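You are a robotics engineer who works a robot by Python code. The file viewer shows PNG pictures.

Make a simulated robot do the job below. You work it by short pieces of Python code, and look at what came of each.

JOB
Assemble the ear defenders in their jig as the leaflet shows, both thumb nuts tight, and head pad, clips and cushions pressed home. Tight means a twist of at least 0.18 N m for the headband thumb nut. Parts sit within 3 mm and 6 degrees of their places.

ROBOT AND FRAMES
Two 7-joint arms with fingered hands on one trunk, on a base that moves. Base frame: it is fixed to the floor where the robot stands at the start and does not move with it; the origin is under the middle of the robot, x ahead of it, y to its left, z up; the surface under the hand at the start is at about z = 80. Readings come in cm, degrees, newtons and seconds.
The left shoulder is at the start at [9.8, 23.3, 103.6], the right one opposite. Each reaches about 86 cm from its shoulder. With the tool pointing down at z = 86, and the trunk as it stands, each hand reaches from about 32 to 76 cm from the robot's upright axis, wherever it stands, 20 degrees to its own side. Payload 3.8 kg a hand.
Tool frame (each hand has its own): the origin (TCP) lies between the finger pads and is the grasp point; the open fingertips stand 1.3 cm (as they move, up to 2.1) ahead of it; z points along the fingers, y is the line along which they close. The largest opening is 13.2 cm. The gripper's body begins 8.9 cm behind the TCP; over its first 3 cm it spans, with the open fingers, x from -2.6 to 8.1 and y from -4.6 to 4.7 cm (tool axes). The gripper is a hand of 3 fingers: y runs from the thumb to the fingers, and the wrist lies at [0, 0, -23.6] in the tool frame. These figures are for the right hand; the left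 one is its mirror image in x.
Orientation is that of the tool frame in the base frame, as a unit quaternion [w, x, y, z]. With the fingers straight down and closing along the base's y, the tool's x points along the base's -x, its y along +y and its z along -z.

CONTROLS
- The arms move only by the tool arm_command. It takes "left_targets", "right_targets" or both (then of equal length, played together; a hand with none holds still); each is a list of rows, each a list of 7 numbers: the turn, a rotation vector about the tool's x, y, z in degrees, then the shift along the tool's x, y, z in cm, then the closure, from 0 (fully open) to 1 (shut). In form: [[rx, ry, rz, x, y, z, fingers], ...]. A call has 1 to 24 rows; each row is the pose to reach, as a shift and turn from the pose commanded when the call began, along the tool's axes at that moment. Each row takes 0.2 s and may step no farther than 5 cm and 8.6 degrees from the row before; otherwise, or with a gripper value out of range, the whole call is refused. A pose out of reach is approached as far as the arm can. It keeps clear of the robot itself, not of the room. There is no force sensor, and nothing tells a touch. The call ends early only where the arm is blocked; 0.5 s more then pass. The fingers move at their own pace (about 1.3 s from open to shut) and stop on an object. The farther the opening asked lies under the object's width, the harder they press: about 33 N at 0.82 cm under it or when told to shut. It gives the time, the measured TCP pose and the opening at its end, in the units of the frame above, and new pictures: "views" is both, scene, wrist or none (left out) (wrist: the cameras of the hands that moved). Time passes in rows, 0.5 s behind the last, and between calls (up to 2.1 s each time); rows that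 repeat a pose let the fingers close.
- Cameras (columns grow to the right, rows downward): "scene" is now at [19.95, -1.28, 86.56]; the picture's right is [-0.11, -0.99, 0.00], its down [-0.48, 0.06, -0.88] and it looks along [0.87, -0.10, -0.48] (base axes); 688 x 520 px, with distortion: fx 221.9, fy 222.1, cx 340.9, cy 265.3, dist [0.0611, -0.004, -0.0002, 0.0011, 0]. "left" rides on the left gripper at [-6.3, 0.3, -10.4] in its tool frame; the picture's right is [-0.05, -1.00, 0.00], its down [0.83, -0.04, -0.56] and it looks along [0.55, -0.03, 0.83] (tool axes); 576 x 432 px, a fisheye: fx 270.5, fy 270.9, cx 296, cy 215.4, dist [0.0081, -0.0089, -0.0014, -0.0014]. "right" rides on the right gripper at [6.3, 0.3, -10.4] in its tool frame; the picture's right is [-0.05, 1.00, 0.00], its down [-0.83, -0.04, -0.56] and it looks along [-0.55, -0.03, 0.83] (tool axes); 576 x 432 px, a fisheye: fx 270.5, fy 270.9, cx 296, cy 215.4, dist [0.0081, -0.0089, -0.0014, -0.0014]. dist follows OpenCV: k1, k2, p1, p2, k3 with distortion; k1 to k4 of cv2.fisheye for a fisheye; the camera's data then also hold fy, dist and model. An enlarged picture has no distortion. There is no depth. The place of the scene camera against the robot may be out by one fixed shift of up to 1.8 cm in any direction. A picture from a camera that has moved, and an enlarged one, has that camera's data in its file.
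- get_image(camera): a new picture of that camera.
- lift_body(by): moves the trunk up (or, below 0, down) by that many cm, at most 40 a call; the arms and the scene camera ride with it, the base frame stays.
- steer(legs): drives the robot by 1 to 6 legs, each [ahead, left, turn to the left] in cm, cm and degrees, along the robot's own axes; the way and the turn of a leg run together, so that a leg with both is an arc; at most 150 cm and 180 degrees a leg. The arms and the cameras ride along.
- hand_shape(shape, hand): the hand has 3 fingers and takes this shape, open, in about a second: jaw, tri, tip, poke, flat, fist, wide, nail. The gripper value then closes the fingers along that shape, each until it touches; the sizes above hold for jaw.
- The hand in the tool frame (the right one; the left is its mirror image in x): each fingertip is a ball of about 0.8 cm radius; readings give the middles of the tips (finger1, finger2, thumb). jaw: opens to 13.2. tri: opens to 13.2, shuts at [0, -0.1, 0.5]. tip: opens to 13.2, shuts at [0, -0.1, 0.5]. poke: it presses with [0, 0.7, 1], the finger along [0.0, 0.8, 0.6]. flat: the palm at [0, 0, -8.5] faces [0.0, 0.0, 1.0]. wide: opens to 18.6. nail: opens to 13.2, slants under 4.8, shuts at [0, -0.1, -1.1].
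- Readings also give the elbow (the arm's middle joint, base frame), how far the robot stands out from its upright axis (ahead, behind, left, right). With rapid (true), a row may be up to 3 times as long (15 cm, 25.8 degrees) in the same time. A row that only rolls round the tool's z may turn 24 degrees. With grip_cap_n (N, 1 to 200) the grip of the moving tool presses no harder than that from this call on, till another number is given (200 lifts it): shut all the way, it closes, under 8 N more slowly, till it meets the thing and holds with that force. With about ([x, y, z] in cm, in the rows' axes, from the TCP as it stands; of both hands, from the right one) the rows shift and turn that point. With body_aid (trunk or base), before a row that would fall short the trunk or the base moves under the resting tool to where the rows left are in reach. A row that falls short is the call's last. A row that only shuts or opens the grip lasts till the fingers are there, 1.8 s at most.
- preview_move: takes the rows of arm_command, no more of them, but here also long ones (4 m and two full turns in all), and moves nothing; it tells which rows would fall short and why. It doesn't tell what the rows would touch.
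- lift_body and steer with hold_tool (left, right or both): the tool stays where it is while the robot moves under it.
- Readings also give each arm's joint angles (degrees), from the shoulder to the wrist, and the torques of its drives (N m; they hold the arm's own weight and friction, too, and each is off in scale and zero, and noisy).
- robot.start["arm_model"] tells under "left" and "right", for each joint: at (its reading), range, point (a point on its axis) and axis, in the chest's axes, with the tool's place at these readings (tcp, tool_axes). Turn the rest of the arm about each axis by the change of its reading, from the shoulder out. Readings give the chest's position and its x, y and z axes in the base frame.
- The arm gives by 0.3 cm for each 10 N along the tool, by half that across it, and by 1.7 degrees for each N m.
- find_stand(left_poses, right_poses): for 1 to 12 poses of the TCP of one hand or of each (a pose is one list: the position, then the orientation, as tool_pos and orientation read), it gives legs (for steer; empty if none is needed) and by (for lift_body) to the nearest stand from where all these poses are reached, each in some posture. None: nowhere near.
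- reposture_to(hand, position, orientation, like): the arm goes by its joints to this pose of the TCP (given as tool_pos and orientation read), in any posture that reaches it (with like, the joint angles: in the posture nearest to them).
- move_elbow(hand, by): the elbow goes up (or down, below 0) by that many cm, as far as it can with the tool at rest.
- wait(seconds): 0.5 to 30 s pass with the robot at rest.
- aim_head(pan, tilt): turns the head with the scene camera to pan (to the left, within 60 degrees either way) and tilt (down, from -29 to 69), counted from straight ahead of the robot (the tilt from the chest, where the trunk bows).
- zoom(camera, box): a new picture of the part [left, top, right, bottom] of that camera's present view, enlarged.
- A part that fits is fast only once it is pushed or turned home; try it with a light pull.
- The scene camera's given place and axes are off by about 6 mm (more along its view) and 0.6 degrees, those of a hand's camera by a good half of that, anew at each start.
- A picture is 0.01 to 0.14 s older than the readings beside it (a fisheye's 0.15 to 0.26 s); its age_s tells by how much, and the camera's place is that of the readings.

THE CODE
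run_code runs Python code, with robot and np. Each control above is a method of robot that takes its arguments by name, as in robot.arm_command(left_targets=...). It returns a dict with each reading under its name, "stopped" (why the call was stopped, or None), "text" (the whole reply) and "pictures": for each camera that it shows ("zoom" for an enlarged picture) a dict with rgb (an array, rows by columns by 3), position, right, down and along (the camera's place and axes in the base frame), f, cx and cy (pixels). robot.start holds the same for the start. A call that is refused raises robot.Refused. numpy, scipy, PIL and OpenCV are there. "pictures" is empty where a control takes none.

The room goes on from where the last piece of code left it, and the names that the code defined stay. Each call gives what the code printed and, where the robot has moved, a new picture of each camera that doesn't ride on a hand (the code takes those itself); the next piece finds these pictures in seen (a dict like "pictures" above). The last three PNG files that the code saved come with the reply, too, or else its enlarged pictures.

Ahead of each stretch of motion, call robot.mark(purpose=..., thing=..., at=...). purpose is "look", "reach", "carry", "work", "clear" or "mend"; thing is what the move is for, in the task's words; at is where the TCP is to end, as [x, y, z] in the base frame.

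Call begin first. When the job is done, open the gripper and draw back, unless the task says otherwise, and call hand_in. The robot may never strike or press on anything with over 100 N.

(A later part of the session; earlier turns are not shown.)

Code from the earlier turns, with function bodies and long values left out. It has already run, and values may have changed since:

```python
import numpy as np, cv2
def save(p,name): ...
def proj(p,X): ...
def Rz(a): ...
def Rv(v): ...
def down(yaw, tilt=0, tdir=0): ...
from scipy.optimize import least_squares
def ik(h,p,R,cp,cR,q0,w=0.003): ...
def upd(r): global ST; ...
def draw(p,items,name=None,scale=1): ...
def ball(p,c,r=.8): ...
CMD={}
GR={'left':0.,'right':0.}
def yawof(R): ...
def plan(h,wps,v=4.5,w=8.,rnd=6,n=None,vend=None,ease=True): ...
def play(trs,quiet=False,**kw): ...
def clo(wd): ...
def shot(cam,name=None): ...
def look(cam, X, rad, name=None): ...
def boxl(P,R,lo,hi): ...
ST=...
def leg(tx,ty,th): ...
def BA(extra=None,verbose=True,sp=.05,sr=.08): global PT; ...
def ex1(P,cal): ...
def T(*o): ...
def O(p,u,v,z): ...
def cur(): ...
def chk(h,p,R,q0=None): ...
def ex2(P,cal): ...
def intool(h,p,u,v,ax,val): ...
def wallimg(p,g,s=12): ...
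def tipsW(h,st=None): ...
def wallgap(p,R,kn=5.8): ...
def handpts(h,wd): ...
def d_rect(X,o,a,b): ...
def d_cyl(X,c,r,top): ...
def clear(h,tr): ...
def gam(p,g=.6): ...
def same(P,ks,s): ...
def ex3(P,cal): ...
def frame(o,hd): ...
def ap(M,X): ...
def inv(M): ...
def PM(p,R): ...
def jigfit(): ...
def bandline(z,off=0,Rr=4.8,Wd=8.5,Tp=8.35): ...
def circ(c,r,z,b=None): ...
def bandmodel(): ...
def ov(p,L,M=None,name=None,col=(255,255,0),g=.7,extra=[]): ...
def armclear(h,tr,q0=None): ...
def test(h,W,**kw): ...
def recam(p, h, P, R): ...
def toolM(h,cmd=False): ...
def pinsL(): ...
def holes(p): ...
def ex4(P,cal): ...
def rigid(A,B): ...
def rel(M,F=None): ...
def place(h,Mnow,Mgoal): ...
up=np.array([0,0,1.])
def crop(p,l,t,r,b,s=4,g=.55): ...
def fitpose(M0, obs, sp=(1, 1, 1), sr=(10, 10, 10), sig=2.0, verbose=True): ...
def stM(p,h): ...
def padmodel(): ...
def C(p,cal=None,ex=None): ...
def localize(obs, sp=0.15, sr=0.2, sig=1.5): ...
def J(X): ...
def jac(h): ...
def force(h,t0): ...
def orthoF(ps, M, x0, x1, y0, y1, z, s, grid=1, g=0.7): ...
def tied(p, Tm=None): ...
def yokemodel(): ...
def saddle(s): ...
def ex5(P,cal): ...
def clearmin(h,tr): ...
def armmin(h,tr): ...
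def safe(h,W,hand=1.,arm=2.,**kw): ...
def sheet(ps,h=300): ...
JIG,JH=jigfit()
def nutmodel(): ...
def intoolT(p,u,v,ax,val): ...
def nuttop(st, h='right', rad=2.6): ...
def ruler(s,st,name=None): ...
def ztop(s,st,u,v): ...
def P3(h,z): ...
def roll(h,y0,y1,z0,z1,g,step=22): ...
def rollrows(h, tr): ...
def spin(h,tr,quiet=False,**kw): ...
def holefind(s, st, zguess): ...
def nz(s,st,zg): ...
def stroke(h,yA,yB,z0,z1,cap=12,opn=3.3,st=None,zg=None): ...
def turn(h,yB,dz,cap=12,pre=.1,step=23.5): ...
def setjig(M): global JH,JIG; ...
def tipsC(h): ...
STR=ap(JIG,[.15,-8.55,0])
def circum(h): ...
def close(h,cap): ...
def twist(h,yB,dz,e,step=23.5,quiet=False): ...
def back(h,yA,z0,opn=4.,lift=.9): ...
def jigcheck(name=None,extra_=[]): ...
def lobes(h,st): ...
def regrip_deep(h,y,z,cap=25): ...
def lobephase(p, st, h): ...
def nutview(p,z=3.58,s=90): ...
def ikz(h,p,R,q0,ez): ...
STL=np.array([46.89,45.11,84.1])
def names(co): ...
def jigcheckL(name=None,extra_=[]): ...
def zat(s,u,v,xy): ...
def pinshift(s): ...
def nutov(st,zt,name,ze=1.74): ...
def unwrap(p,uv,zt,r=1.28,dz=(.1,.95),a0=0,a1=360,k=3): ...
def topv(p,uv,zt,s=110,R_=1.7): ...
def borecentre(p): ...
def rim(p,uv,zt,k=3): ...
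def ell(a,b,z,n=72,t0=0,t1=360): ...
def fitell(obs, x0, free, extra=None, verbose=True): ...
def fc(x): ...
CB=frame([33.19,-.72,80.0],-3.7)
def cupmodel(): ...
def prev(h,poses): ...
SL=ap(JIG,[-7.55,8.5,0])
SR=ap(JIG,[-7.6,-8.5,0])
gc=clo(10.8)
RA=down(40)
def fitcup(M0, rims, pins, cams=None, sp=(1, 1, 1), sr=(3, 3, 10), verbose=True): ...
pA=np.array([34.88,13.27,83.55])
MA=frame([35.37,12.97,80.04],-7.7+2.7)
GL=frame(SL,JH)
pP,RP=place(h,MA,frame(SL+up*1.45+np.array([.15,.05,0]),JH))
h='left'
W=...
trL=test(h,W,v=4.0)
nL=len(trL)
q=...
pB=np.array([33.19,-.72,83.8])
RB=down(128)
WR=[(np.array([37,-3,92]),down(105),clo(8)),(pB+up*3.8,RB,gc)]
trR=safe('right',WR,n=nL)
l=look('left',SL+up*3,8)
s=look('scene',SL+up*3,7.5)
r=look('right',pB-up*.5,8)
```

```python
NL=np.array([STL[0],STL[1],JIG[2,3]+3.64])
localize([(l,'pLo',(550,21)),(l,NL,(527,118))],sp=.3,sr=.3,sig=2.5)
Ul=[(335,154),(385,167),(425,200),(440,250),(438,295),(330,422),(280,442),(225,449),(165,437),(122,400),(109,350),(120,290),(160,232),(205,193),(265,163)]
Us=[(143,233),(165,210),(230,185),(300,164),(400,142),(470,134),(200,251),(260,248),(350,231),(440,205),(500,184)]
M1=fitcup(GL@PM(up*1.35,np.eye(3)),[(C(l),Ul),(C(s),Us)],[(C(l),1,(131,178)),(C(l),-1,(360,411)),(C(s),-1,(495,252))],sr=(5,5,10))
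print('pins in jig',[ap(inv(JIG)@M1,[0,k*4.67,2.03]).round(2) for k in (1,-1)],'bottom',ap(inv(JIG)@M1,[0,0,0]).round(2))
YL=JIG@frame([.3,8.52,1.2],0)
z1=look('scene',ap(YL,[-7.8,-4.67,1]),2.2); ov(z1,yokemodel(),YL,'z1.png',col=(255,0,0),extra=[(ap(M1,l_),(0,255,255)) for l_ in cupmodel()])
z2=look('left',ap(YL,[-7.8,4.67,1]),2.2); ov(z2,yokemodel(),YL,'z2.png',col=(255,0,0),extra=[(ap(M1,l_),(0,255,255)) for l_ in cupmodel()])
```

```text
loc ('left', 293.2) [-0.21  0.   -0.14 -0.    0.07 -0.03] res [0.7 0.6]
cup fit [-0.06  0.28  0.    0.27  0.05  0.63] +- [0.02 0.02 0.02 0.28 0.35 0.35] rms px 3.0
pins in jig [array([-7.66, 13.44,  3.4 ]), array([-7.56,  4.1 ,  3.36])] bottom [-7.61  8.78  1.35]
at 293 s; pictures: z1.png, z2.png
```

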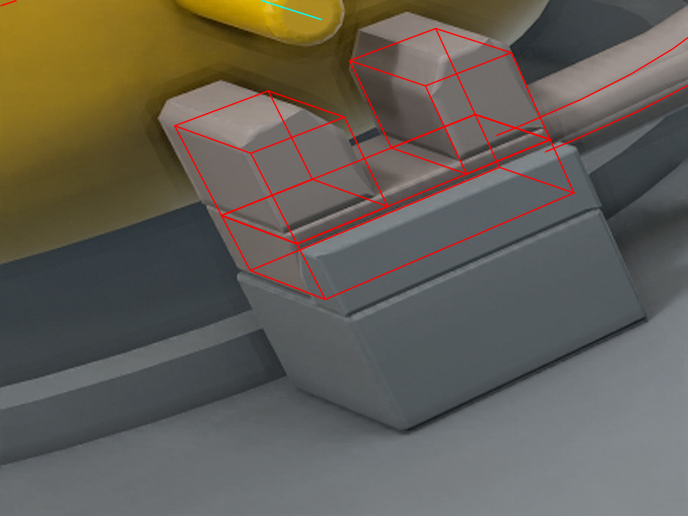

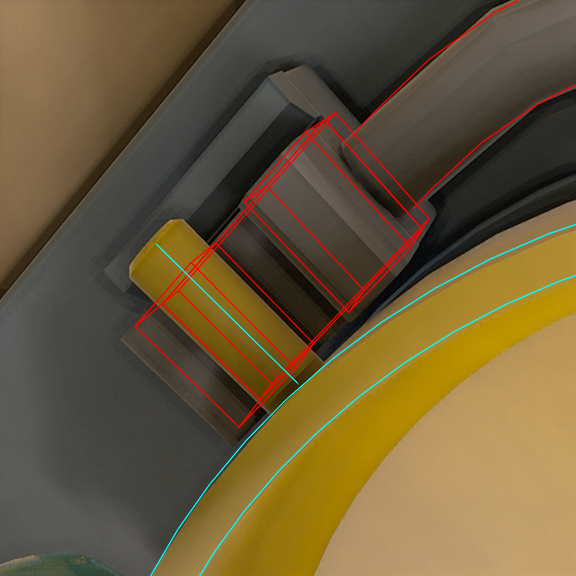

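```python
Ur=[(235,155),(290,165),(345,196),(390,245),(414,300),(415,345),(400,390),(365,413),(310,421),(250,408),(200,383),(155,335),(130,280),(128,235),(150,190),(190,163)]
c=tied(r); MB=fitcup(CB,[(c,Ur)],[(c,-1,(385,165)),(c,1,(196,395))],sr=(.5,.5,10)); print(MB[:3,3].round(2))
h='left'; G1=JIG@frame([-7.55,8.52,0],0)
p1,R1=place(h,M1,G1@PM(up*1.0,np.eye(3))); R1=down(yawof(R1)); 
M1f=frame(M1[:3,3],np.degrees(np.arctan2(M1[1,0],M1[0,0])))
p1,R1=place(h,M1f,frame(G1[:3,3]+up*1.0,JH)); p2=p1-up*1.02; print(CMD[h][0],p1,p2,yawof(R1))
trL=plan(h,[(p1,R1,1.),(p2,R1,1.)],v=.35,rnd=.2); n_=len(trL); print(n_)
pB=np.r_[MB[:2,3],MB[2,3]+3.5]; print(pB)
trR=plan('right',[(pB,RB,gc)],n=n_)
t0=ST['left_joint torques']
play({'left':trL+[trL[-1]],'right':trR+[trR[-1]]}); force('left',t0)
l=look('left',SL+up*2,8); ov(l,cupmodel(),G1,'l.png',col=(255,0,0))
s=look('scene',SL+up*2,7.5); ov(s,cupmodel(),G1,'s.png',col=(255,0,0))
r=look('right',pB,8); ov(r,cupmodel(),CB,'r.png',col=(255,0,0))
```

```text
cup fit [ 0.05 -0.04  0.19  0.12  0.45 -0.14] +- [0.03 0.03 0.06 0.45 0.47 0.48] rms px 1.7
[33.24 -0.77 80.19]
[38.74486552 46.36635355 85.94852957] [38.77642248 46.10529336 85.59571321] [38.77642248 46.10529336 84.57571321] 37.73360805224138
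6
[33.24120843 -0.76691996 83.68899448]
left [38.67 46.08 84.77] yaw 37.6 z [-0.001  0.004 -1.   ] w 7.43 | off [-0.11 -0.03  0.19] [ 0.22  0.07 -0.18]
   q [79.4, 113.8, -75.1, 138.9, -89.4, 64.6, -0.8] tq [3.19, 5.88, 5.08, -0.54, -0.06, -0.02, -0.16] elb [19.77, 65.45, 121.24]
right [33.22 -0.87 83.67] yaw 128.2 z [ 0.001  0.002 -1.   ] w 10.71 | off [-0.02 -0.1  -0.02] [ 0.1  -0.05  0.15]
   q [87.7, 53.0, -67.5, 141.0, 79.2, -94.2, -117.2] tq [14.94, 2.13, 6.71, 1.86, -0.01, 0.07, 0.13] elb [36.1, -30.43, 105.64]
   t 294.7 base [4.88, 12.04, -4.7] chest [7.42, 11.55, 111.34] out [41.7, 28.0, 62.2, 45.7] stopped None
   push on the world ~ [-0. -0. -3.] N; dtq [-0.41 -0.09 -1.02  0.78  0.1  -0.01  0.  ]
at 295 s; pictures: scene, l.png, s.png, r.png
```

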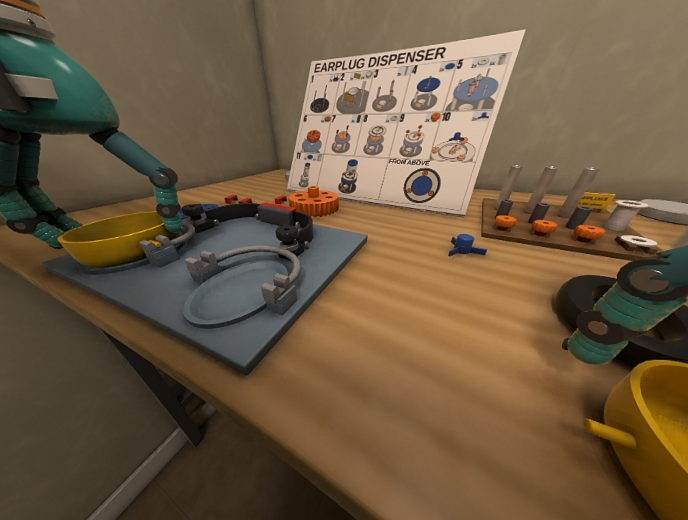

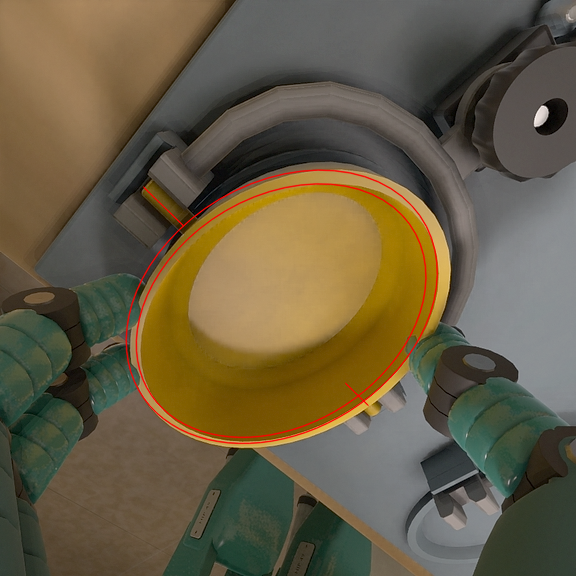

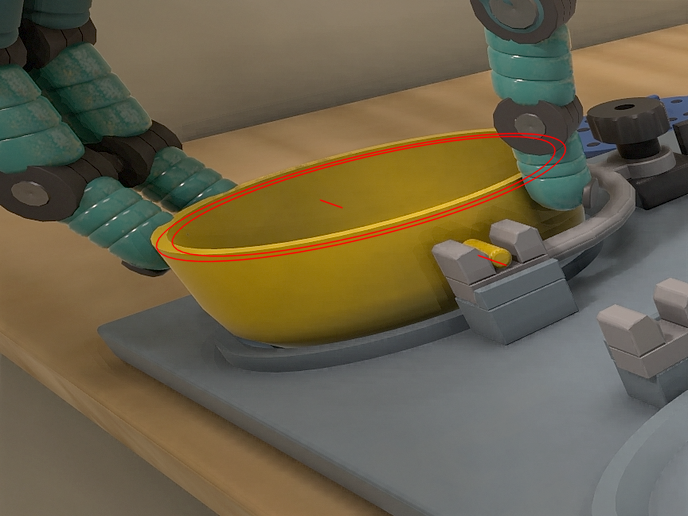

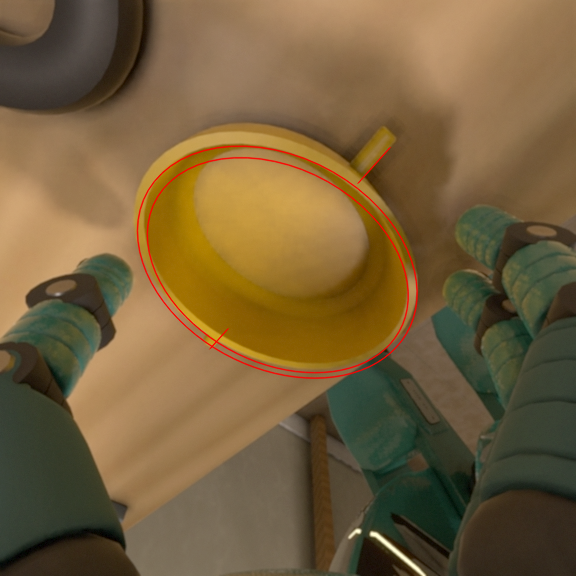

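```python
pl,Rl=CMD['left']; pr,Rr=CMD['right']; g10=clo(10.2)
robot.mark(purpose='clear',thing='ear cup',at=(pl+up*4).tolist())
play({'left':[(pl,Rl,g10),(pl+up*.1,Rl,g10),(pl+up*1.5,Rl,g10),(pl+up*4,Rl,g10),(pl+up*4,Rl,g10)],'right':[(pr,Rr,1.)]*5},grip_cap_n=6)
print(ST['right_fingertips'])
l=look('left',SL+up*2,8); ov(l,cupmodel(),G1,'l.png',col=(255,0,0))
s=look('scene',SL+up*2,7.5); ov(s,cupmodel(),G1,'s.png',col=(255,0,0))
r=look('right',pB,8); ov(r,cupmodel(),CB,'r.png',col=(255,0,0))
```

```text
left [38.55 46.02 88.67] yaw 37.6 z [-0.001  0.002 -1.   ] w 10.16 | off [-0.23 -0.09  0.09] [ 0.11  0.04 -0.18]
   q [82.8, 117.4, -70.6, 139.5, -81.9, 69.4, -3.7] tq [3.1, 5.38, 5.89, -1.34, -0.08, -0.08, -0.15] elb [18.02, 64.97, 122.58]
right [33.24 -0.86 83.69] yaw 128.0 z [ 0.001  0.002 -1.   ] w 7.91 | off [-0.   -0.09  0.  ] [ 0.1  -0.05  0.05]
   q [87.7, 53.0, -67.5, 141.0, 79.3, -94.2, -117.1] tq [15.19, 1.59, 6.84, 2.02, 0.05, 0.06, 0.19] elb [36.1, -30.43, 105.64]
   t 297.4 base [4.88, 12.04, -4.7] chest [7.46, 11.57, 111.33] out [41.7, 28.0, 62.0, 45.7] stopped None
[[1.2, 4.39, 0.56], [-1.17, 4.87, 0.51], [0.02, -5.07, 0.39]]
at 297 s; pictures: scene, l.png, s.png, r.png
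```

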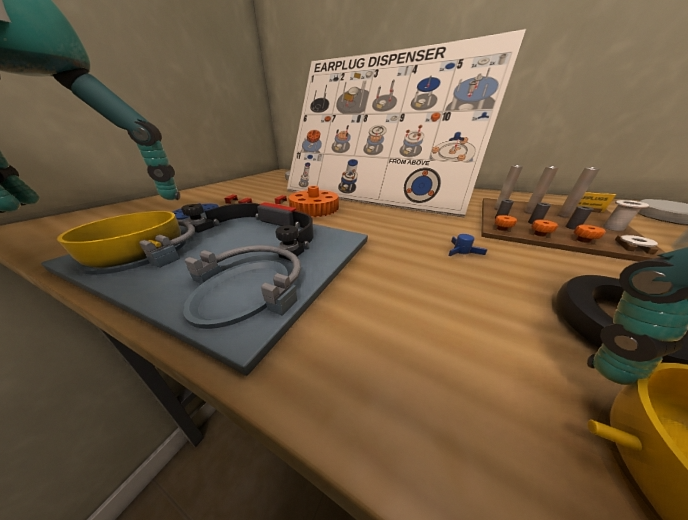

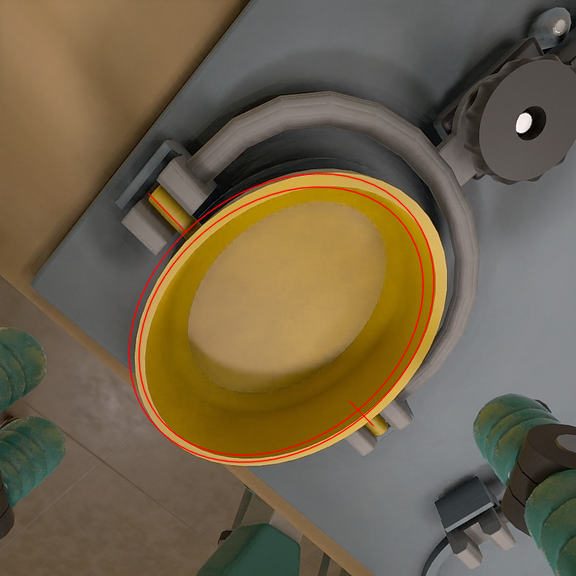

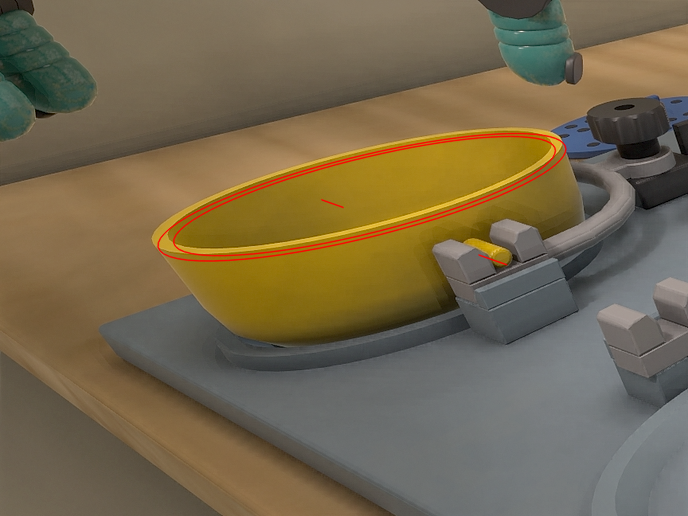

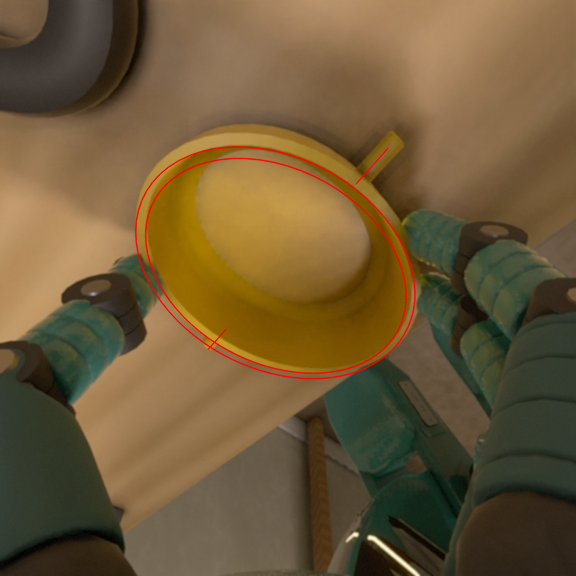

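```python
z1=look('scene',ap(YL,[-7.8,-4.67,.7]),1.8); save(gam(z1,.6),'z1.png')
z2=look('left',ap(YL,[-7.8,4.67,.7]),1.8); save(gam(z2,.5),'z2.png')
z3=look('scene',SL+np.array([-3,-1.5,.7]),2.5); save(gam(z3,.5),'z3.png')
Ur=[(235,132),(290,141),(345,172),(390,218),(412,265),(415,305),(400,345),(365,368),(315,374),(255,362),(200,335),(155,285),(138,240),(140,200),(160,163),(195,140)]
c=tied(r); MB=fitcup(CB,[(c,Ur)],[(c,-1,(397,139))],sr=(2,2,10)); print(MB[:3,3].round(2),np.degrees(np.arctan2(MB[1,0],MB[0,0])))
```

```text
cup fit [-0.13 -0.03  0.04 -1.57  1.99 -1.39] +- [0.05 0.06 0.05 0.93 0.92 0.64] rms px 1.8
[33.06 -0.74 80.04] -5.113200319482448
at 297 s; pictures: z1.png, z2.png, z3.png
```

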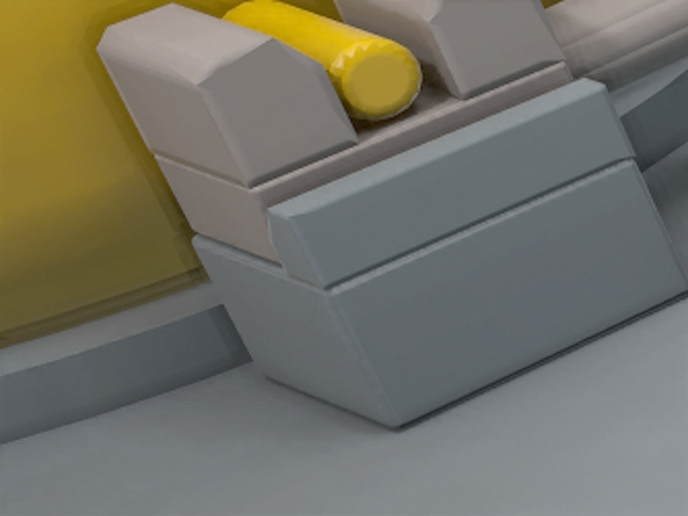

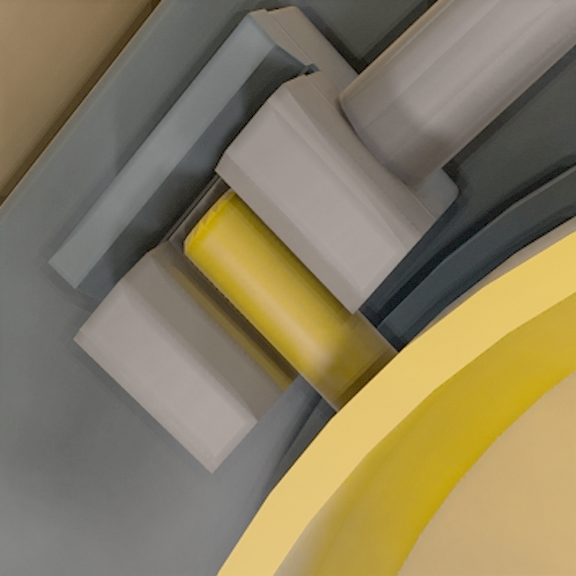

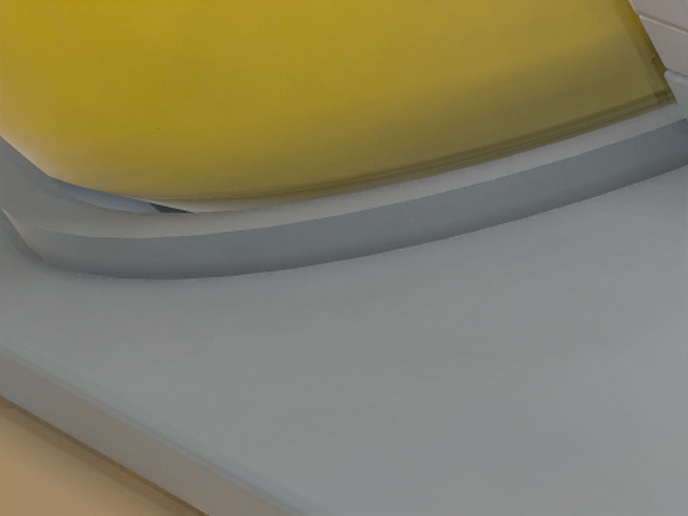

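```python
k1=look('scene',[62.6,52,80.6],3.6); save(gam(k1,.7),'k1.png')
k3=look('scene',[66.8,44,80.6],3.); save(gam(k3,.7),'k3.png')
l0=shot('left','l.png')
```

```text
at 297 s; pictures: k1.png, k3.png, l.png
```

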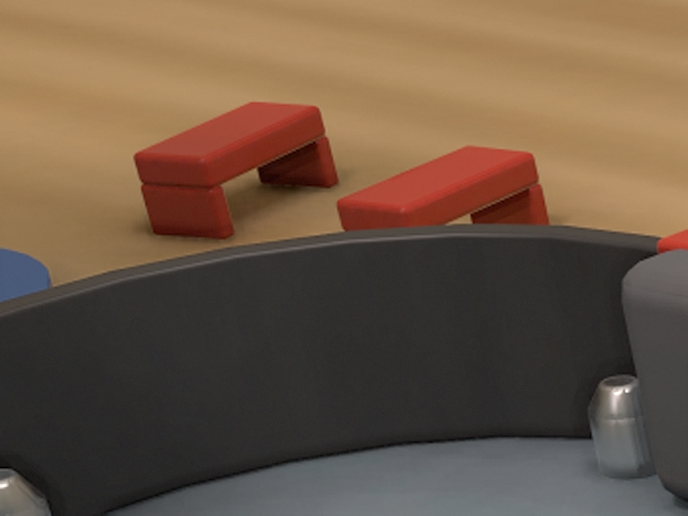

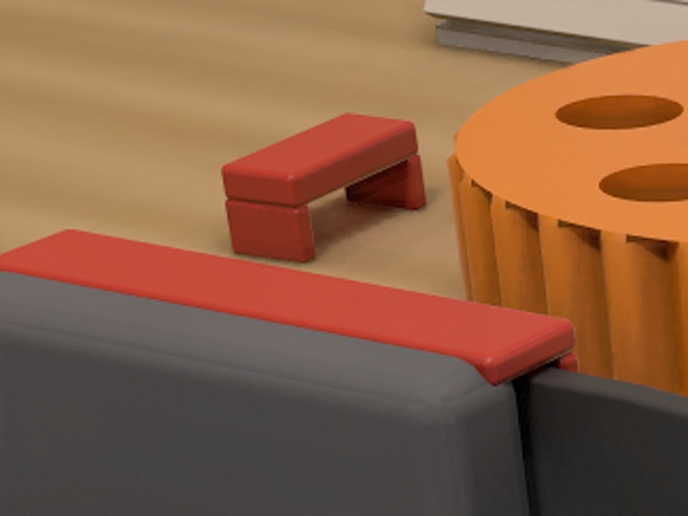

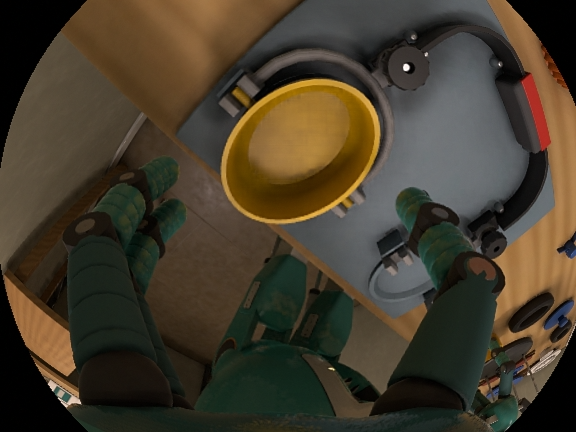

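```python
def clipfit(p,cs,z=81.07):
    P=np.array([O(p,u,v,z) for u,v in cs]); c=P.mean(0); d=(P[2]+P[3]-P[0]-P[1])/2
    print(P[:,:2].round(2).tolist(),'centre',c.round(2),'len %.2f wid %.2f hd %.1f'%(np.linalg.norm(d),np.linalg.norm(P[0]-P[1]),np.degrees(np.arctan2(d[1],d[0])))); return c,np.degrees(np.arctan2(d[1],d[0]))
K1=clipfit(k1,[(134,153),(204,159),(319,106),(251,101)])
K2=clipfit(k1,[(336,199),(405,209),(533,152),(466,145)])
K3=clipfit(k3,[(221,167),(294,178),(414,122),(348,113)])
print(O(k1,229,238,79.97),O(k1,154,235,79.97),O(k1,336,187,79.97),O(k3,311,262,79.97),O(k3,233,253,79.97),O(k3,422,209,79.97))
```

```text
[[61.51, 54.44], [61.62, 53.27], [64.4, 53.67], [64.27, 54.83]] centre [62.95 54.05 81.07] len 2.80 wid 1.18 hd 8.1
[[60.7, 50.15], [60.66, 48.94], [63.51, 49.08], [63.47, 50.22]] centre [62.08 49.6  81.07] len 2.81 wid 1.21 hd 2.1
[[65.2, 44.38], [65.1, 43.18], [67.96, 43.12], [68.04, 44.22]] centre [66.58 43.72 81.07] len 2.85 wid 1.20 hd -2.2
[61.53 53.11 79.97] [61.27 54.23 79.97] [64.08 53.41 79.97] [65.07 43.09 79.97] [65.05 44.29 79.97] [67.65 42.97 79.97]
at 297 s; pictures: none, as the robot has not moved
```

```python
DEL=16.
def clipgrip(c,phi,sgn,z,near=True):
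    # the TCP pose that pinches a clip's ends between the thumb and the finger at tool x = 1.2 * sgn
    R=down(phi+(90 if near else -90)-sgn*DEL); return np.r_[c[:2],z]-R@np.array([.6*sgn,0,0]),R
g44=clo(4.5)
pK,RK=clipgrip(np.array([62.9,54.0]),8,1,83.3)
MBf=frame([33.1,-.75,80.17],-5.0); G2=JIG@frame([-7.65,-8.52,0],0)
pQ,RQ=place('right',MBf,frame(G2[:3,3]+up*1.7,JH)); print(pQ,yawof(RQ),pK,yawof(RK))
pr=CMD['right'][0]; pl=CMD['left'][0]
WR=[(pr+up*5.5,RB,1.),(np.array([39,10,90]),RQ,1.),(pQ+np.array([.8,-5,3.8]),RQ,1.),(pQ+up*2.4,RQ,1.),(pQ,RQ,1.)]
trR=safe('right',WR,v=4.0); n_=len(trR); prev('right',trR)
robot.mark(purpose='reach',thing='clip',at=[62.9,54.0,79.8])
upd(robot.hand_shape(shape='nail',hand='left')); GR['left']=0
WL=[(np.array([50,50,89]),down(60),clo(8)),(pK+np.array([-2,-.5,3.5]),RK,g44),(pK,RK,g44)]
trL=safe('left',WL,n=n_); print(n_)
robot.mark(purpose='carry',thing='ear cup',at=(G2[:3,3]+up*3.7).tolist())
play({'left':trL+[trL[-1]]*2,'right':trR+[trR[-1]]*2}); print(ST['right_fingertips'],ST['left_fingertips'])
r=look('right',SR+up*3,8); ov(r,cupmodel(),G2@PM(up*1.45,np.eye(3)),'r.png',col=(255,0,0),extra=[(l_,(255,0,0)) for l_ in pinsL()])
s=look('scene',SR+up*3,7.); ov(s,cupmodel(),G2@PM(up*1.45,np.eye(3)),'s.png',col=(255,0,0),extra=[(l_,(255,0,0)) for l_ in pinsL()])
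def clipmodel(): return boxl(np.zeros(3),np.eye(3),[-1.4,-.6,.7],[1.4,.6,1.1])+boxl(np.zeros(3),np.eye(3),[-1.4,-.6,0],[-1.15,.6,.7])+boxl(np.zeros(3),np.eye(3),[1.15,-.6,0],[1.4,.6,.7])
l=look('left',[62.9,53.5,81],5); ov(l,clipmodel(),frame([62.9,54.0,79.97],8),'l.png',col=(0,255,255))
```

```text
[37.15103139 29.08708872 86.20746751] 126.36548237272757 [62.98350386 54.59416084 83.3       ] 82.0
12 rows; clear {}
arm {'rods': (5.5, 0, 2)} ikerr 0.00 q end [ 110.    2.  -72.   86.   83.  -93. -115.] q6/7 range [ -98. -116.] [ -93. -113.] elb [ 40.  -1. 109.]
every row is in reach
right fingertips at the last pose, as now bent (base frame): [[34.3, 25.5, 85.8], [32.5, 27.2, 85.8], [41.3, 32.1, 85.9]]
12 rows; clear {}
arm {} ikerr 0.00 q end [ 86.  82. -72.  74. -83.  78.   8.] q6/7 range [70. -3.] [80. 12.] elb [ 34.  60. 113.]
12
left [62.8  54.62 83.25] yaw 81.7 z [-0.002 -0.001 -1.   ] w 4.35 | off [-0.18  0.03 -0.05] [-0.08  0.09 -0.28]
   q [89.4, 82.9, -78.1, 74.4, -80.3, 76.2, 8.1] tq [10.61, 8.3, 7.51, -1.11, -0.14, -0.11, -0.15] elb [34.43, 59.43, 113.45]
right [37.12 29.09 86.28] yaw 126.5 z [ 0. -0. -1.] w 7.86 | off [-0.03  0.    0.07] [0.   0.   0.15]
   q [110.1, 1.8, -71.4, 86.0, 82.6, -93.5, -115.3] tq [17.21, 1.33, 8.66, 1.52, 0.05, 0.01, 0.13] elb [40.25, -0.67, 108.22]
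   t 301.5 base [4.88, 12.04, -4.7] chest [7.43, 11.63, 111.26] out [62.2, 28.0, 57.5, 31.7] stopped None
[[1.29, 4.29, 0.49], [-1.17, 4.87, 0.51], [0.02, -5.07, 0.39]] [[-1.12, 2.98, -1.08], [1.26, 2.96, -1.14], [0.0, -3.14, -1.26]]
at 301 s; pictures: scene, r.png, s.png, l.png
```

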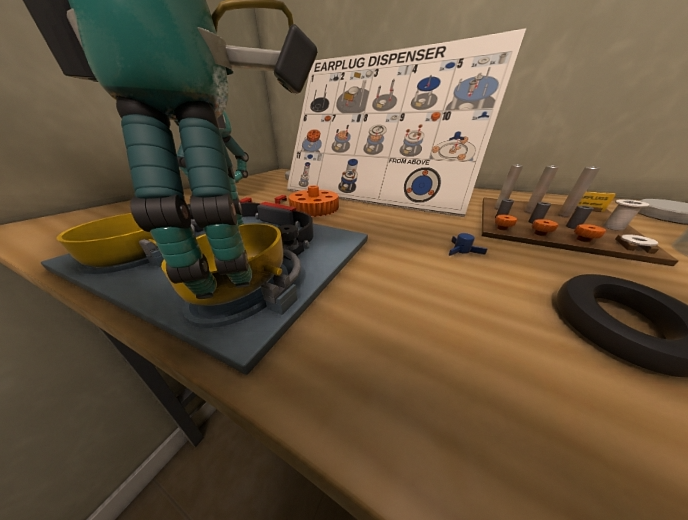

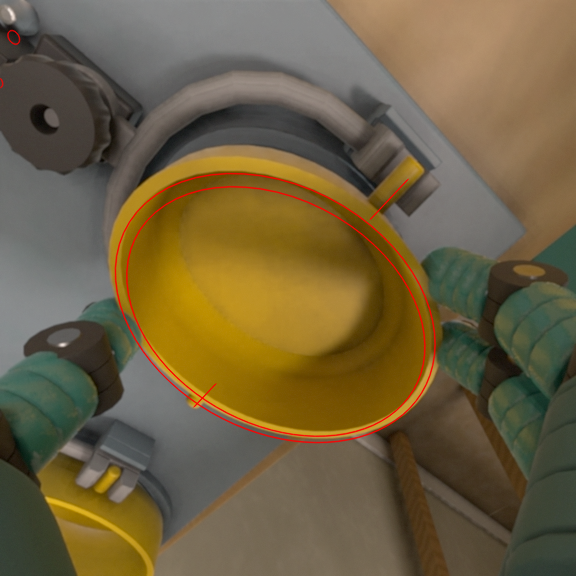

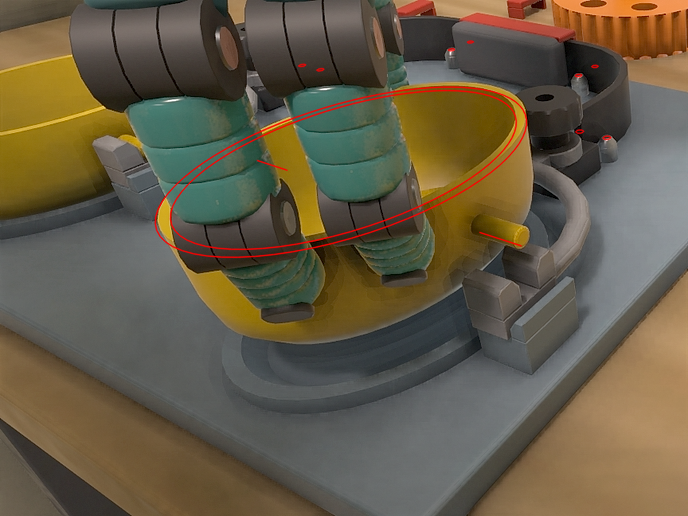

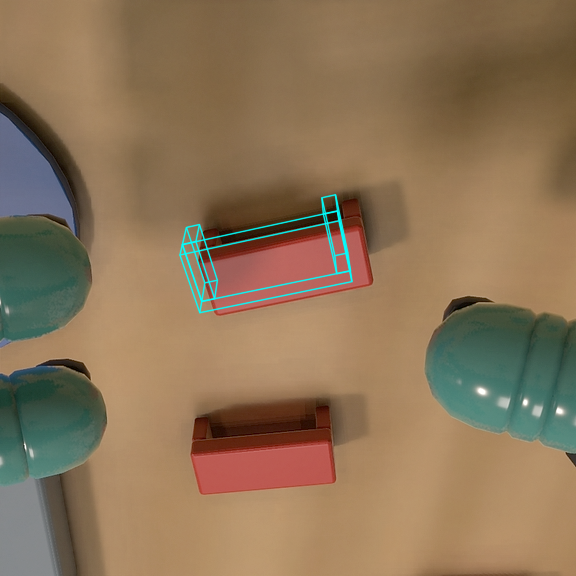

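```python
lK=l
zr=look('right',PT['pRo']*.5+np.r_[STR[:2],84.5]*.5,3.2,'zr.png')
zs=look('scene',PT['pRo']*.5+np.r_[STR[:2],84.5]*.5,2.6); ov(zs,[],None,'zs.png',g=.6,extra=[(l_,(255,0,0)) for l_ in pinsL()])
YR=JIG@frame([.15,-8.52,1.2],0)
z1=look('scene',ap(YR,[-7.8,-4.67,1.2]),2.2); ov(z1,yokemodel(),YR,'z1.png',col=(255,0,0))
```

```text
at 301 s; pictures: zr.png, zs.png, z1.png
```

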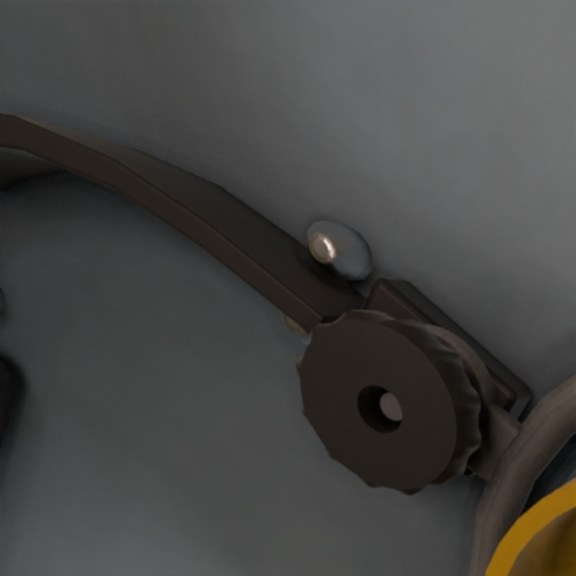

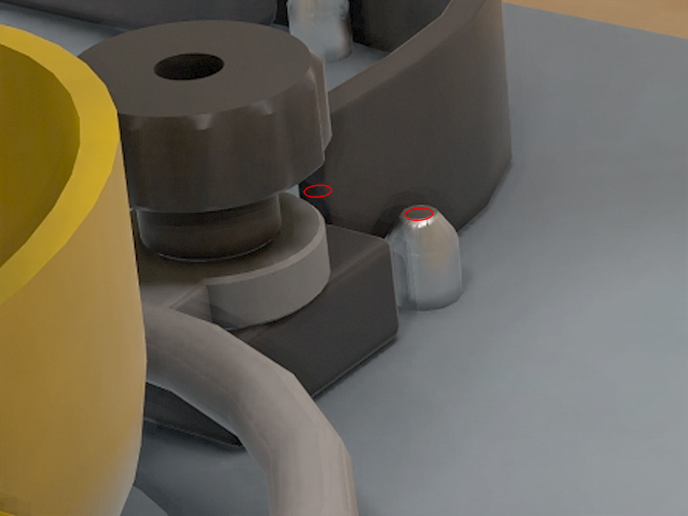

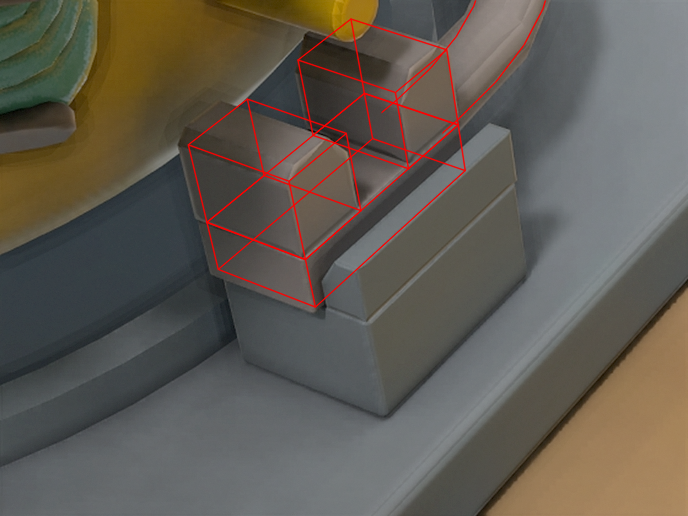

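```python
NR=O(zs,189,67,JIG[2,3]+3.56); print(ap(inv(JIG),NR).round(2))
localize([(zr,'pRo',(321,248)),(zr,NR,(381,409))],sp=.3,sr=.3,sig=3)
Ur=[(245,156),(300,167),(355,197),(400,242),(428,295),(438,345),(428,395),(395,427),(330,440),(265,430),(205,401),(150,350),(116,295),(109,250),(130,200),(180,167)]
Us=[(440,86),(480,85),(515,95),(528,118),(515,155),(480,187),(440,208),(310,247),(165,205),(158,228)]
M2=fitcup(G2@PM(up*1.45,np.eye(3)),[(C(r),Ur),(C(s),Us)],[(C(r),-1,(415,166)),(C(r),1,(192,402)),(C(s),-1,(522,236))],sr=(5,5,10))
print('pins in jig',[ap(inv(JIG)@M2,[0,k*4.67,2.03]).round(2) for k in (1,-1)],'bottom',ap(inv(JIG)@M2,[0,0,0]).round(2))
z2=look('right',ap(YR,[-7.8,-4.67,1]),2.2); ov(z2,yokemodel(),YR,'z2.png',col=(255,0,0),extra=[(ap(M2,l_),(0,255,255)) for l_ in cupmodel()])
ov(s,cupmodel(),M2,'s.png',col=(255,0,0)); ov(r,cupmodel(),M2,'r.png',col=(255,0,0))
```

```text
[ 0.1  -8.41  3.56]
loc ('right', 301.5) [-0.11  0.43 -0.15  0.11  0.19 -0.  ] res [3.7 3.6]
cup fit [0.04 0.11 0.03 0.69 0.17 0.32] +- [0.02 0.02 0.02 0.34 0.37 0.37] rms px 4.2
pins in jig [array([-7.63, -3.77,  3.56]), array([ -7.58, -13.11,   3.45])] bottom [-7.61 -8.41  1.48]
at 301 s; pictures: z2.png, s.png, r.png
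```

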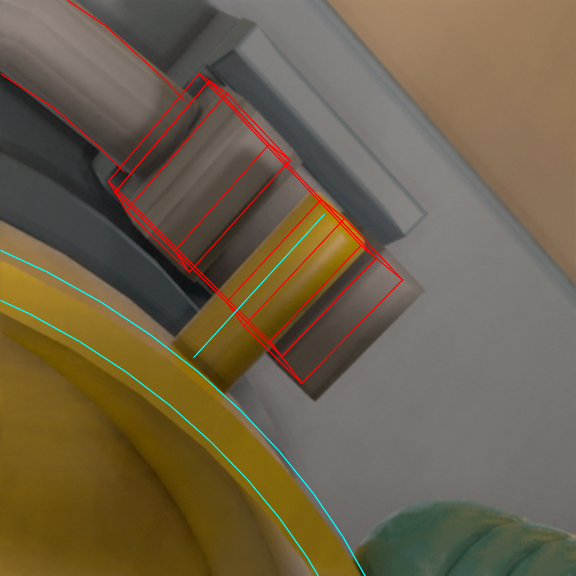

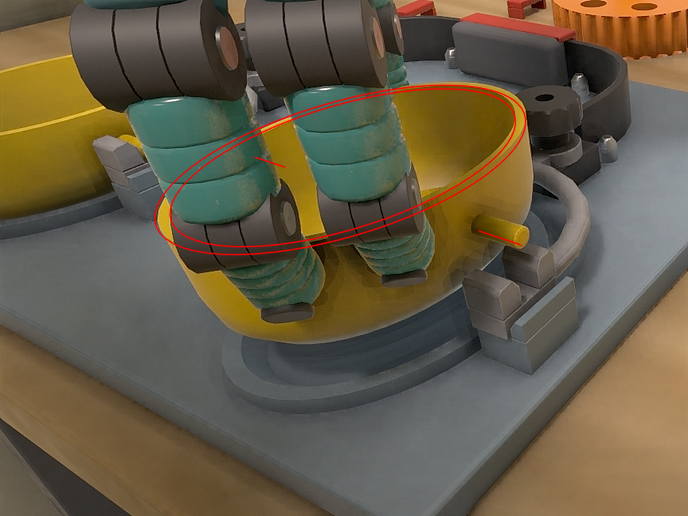

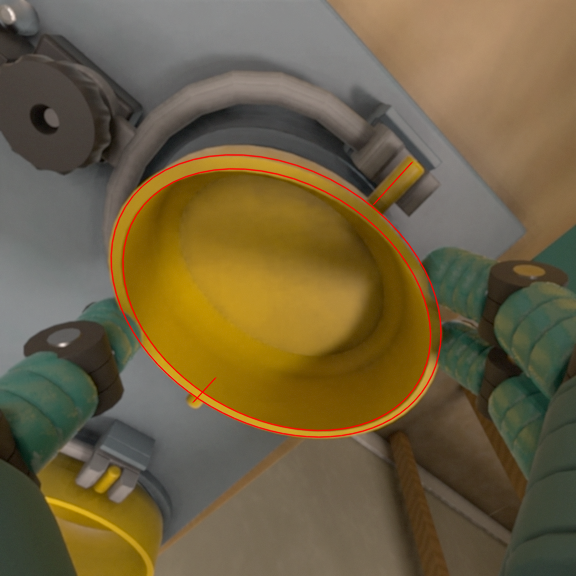

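```python
zk=look('left',[63.2,53.9,81],2.2); save(gam(zk,.8),'zk.png')
zs=shot('scene'); 
```

```text
at 301 s; pictures: zk.png
```

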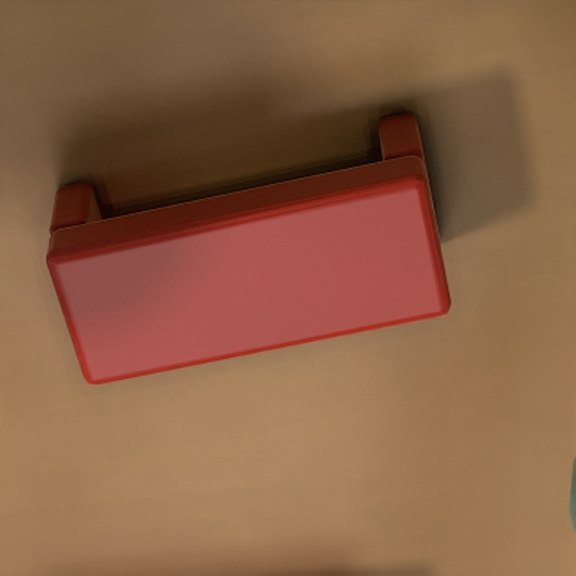

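```python
def fitc(M0,obs,sp=(1,1,.3),sr=(.3,.3,10),sig=2.5,verbose=True):
    # obs: (camera, model point, pixel)
    s0=np.r_[sp,sr]
    def mk(x): return M0@PM(x[:3],Rv(x[3:]))
    def f(x):
        M=mk(x); return np.r_[np.concatenate([(proj(c,ap(M,np.array(X,float)))-np.array(uv))/sig for c,X,uv in obs]),x/s0]
    s_=least_squares(f,np.zeros(6)); sd=np.sqrt(np.diag(np.linalg.inv(s_.jac.T@s_.jac)))
    M=mk(s_.x)
    if verbose: print('fit',s_.x.round(2),'+-',sd.round(2),'res',(np.linalg.norm(s_.fun[:-6].reshape(-1,2),axis=1)*sig).round(1),'->',M[:3,3].round(2),'hd %.1f'%hdg(M))
    return M
def hdg(M): return float(np.degrees(np.arctan2(M[1,0],M[0,0])))
CT={'nl':[-1.4,.6,1.06],'nr':[-1.4,-.6,1.06],'fr':[1.4,-.6,1.06],'fl':[1.4,.6,1.06],'nlb':[-1.4,.6,0],'flb':[1.4,.6,0],'nrb':[-1.4,-.6,0],'frb':[1.4,-.6,0]}
c=tied(zk); MK=fitc(frame([62.9,54,80.1],8),[(c,CT[k],uv) for k,uv in dict(nl=(46,258),nr=(88,386),fr=(452,313),fl=(426,176),nlb=(59,187),flb=(414,112)).items()])
print(clipgrip(MK[:3,3],hdg(MK),1,79.9)[0],CMD['left'][0])
```

```text
fit [ 0.52  0.08  0.21  0.19 -0.02 -0.07] +- [0.01 0.03 0.06 0.29 0.29 0.35] res [5.6 3.7 3.5 3.2 2.1 1.4] -> [63.41 54.15 80.31] hd 7.9
[63.49294072 54.74208826 79.9       ] [62.98350386 54.59416084 83.3       ]
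at 301 s; pictures: none, as the robot has not moved
```

```python
pr,Rr=CMD['right']; d=Rz(JH)@np.array([-.1,-.04,0]); R2=down(yawof(Rr)-.3)
trR=plan('right',[(pr+d-up*.45,R2,1.),(pr+d-up*1.5,R2,1.)],v=.35,rnd=.2); n_=len(trR)
pK,RK=clipgrip(np.array([63.42,54.05]),7.9,1,79.87)
trL=plan('left',[(pK+up*1.8,RK,g44),(pK,RK,g44)],n=n_,rnd=1)
t0=ST['right_joint torques']; t0l=ST['left_joint torques']
play({'left':trL+[trL[-1]],'right':trR+[trR[-1]]}); force('right',t0); force('left',t0l)
s=look('scene',SR+up*2,7.); ov(s,cupmodel(),G2,'s.png',col=(255,0,0))
r=look('right',SR+up*2,8); save(gam(r,.7),'r.png')
l=look('left',[63,54,80.8],4); save(gam(l,.7),'l.png')
```

```text
left [63.43 54.64 79.9 ] yaw 81.7 z [-0.003  0.    -1.   ] w 4.34 | off [-0.07 -0.    0.03] [ 0.01  0.16 -0.18]
   q [86.6, 79.8, -78.6, 71.1, -80.9, 72.9, 7.0] tq [11.17, 8.16, 6.82, -1.22, -0.1, -0.1, -0.09] elb [34.88, 59.4, 111.95]
right [37.06 29.   84.85] yaw 126.2 z [-0.001 -0.002 -1.   ] w 7.85 | off [ 0.01 -0.06  0.14] [-0.1   0.05  0.09]
   q [108.8, 1.5, -72.6, 86.0, 81.4, -92.5, -114.8] tq [17.48, 0.78, 8.2, 1.23, 0.0, 0.03, 0.18] elb [40.01, -0.76, 107.64]
   t 302.9 base [4.88, 12.04, -4.7] chest [7.42, 11.63, 111.26] out [62.7, 28.0, 56.9, 31.8] stopped None
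   push on the world ~ [ 0.  0. -1.] N; dtq [ 0.27 -0.55 -0.46 -0.29 -0.05  0.02  0.05]
   push on the world ~ [-0. -0. -1.] N; dtq [ 0.56 -0.14 -0.69 -0.11  0.04  0.01  0.06]
at 303 s; pictures: scene, s.png, r.png, l.png
```

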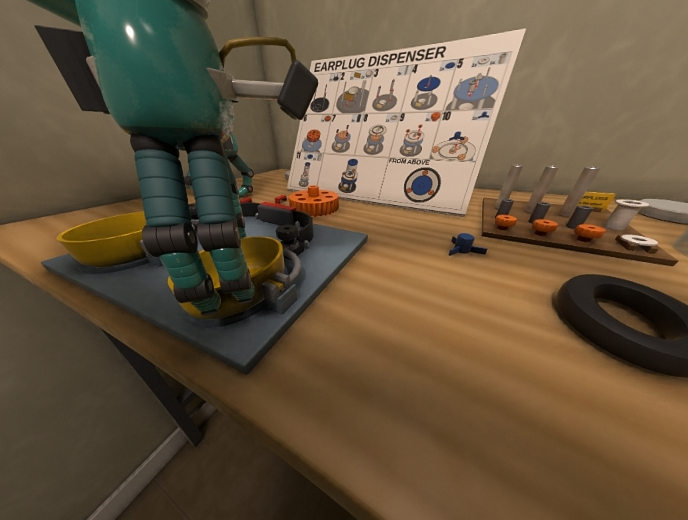

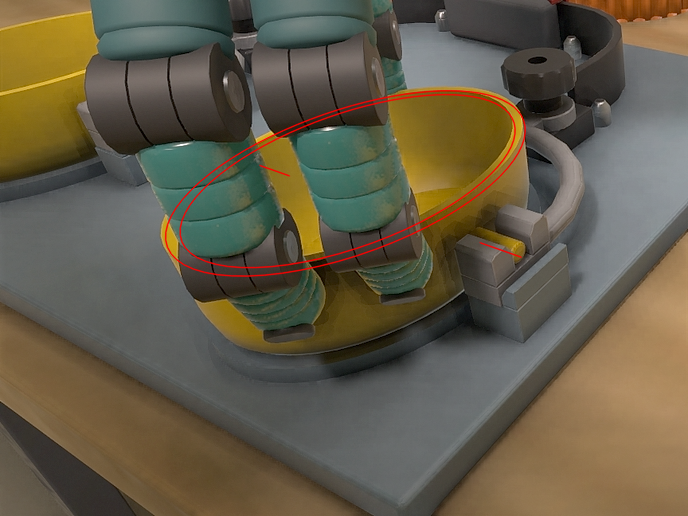

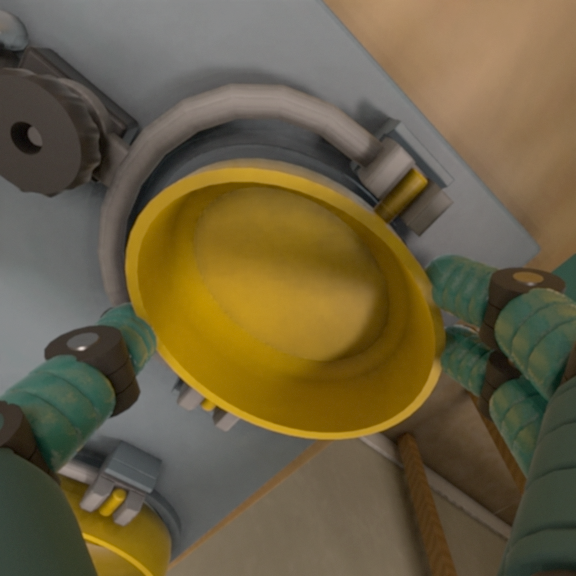

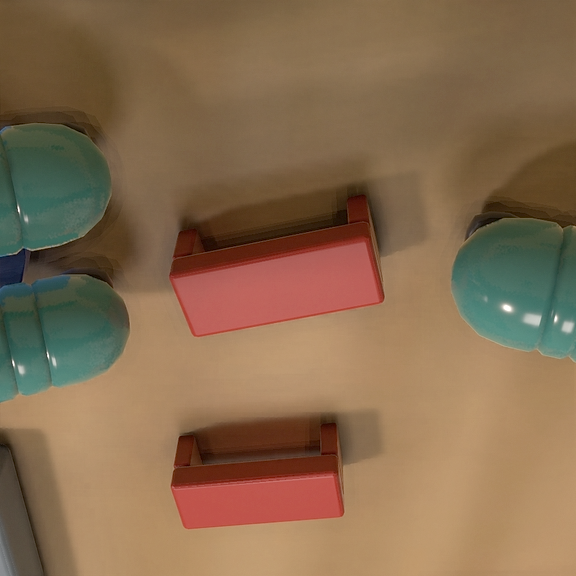

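```python
c=tied(l,np.eye(4)); Tm=toolM('left',True)
ob=[(c,CT[k],uv) for k,uv in dict(nl=(170,277),nr=(194,338),fr=(385,302),fl=(372,234),nlb=(179,231),flb=(366,195)).items()]
Mt=fitc(inv(Tm)@frame([63.42,54.05,80.1],7.9),ob,sp=(1,1,.5),sig=1.5)
print('ends in tool',ap(Mt,[-1.4,0,.9]).round(2),ap(Mt,[1.4,0,.9]).round(2),'bottom z',Mt[2,3].round(2)); print(ST['left_fingertips'])
q=dict(c); q['rgb']=gam(l,.7); draw(q,[(ball(dict(l,**{k:c[k] for k in('position','right','down','along')},fixed=True),np.array(t)) if False else np.array(t),(255,255,0)) for t in ST['left_fingertips']]+[(ap(Mt,l_),(0,255,255)) for l_ in clipmodel()],'l.png')
s=look('scene',[63,54,81],4.5); ov(s,[],None,'s.png',extra=[(ball(s,t),(0,255,255)) for t in tipsC('left')])
```

```text
fit [-0.01  0.16 -0.15  0.14  0.12 -0.05] +- [0.01 0.04 0.05 0.29 0.29 0.42] res [3.8 2.2 2.5 1.7 1.1 0.7] -> [ 0.45  0.05 -0.08] hd -106.0
ends in tool [ 0.83  1.4  -0.99] [ 0.06 -1.3  -0.98] bottom z -0.08
[[-1.18, 3.13, -1.11], [1.26, 2.96, -1.14], [0.0, -3.14, -1.26]]
at 303 s; pictures: l.png, s.png
```

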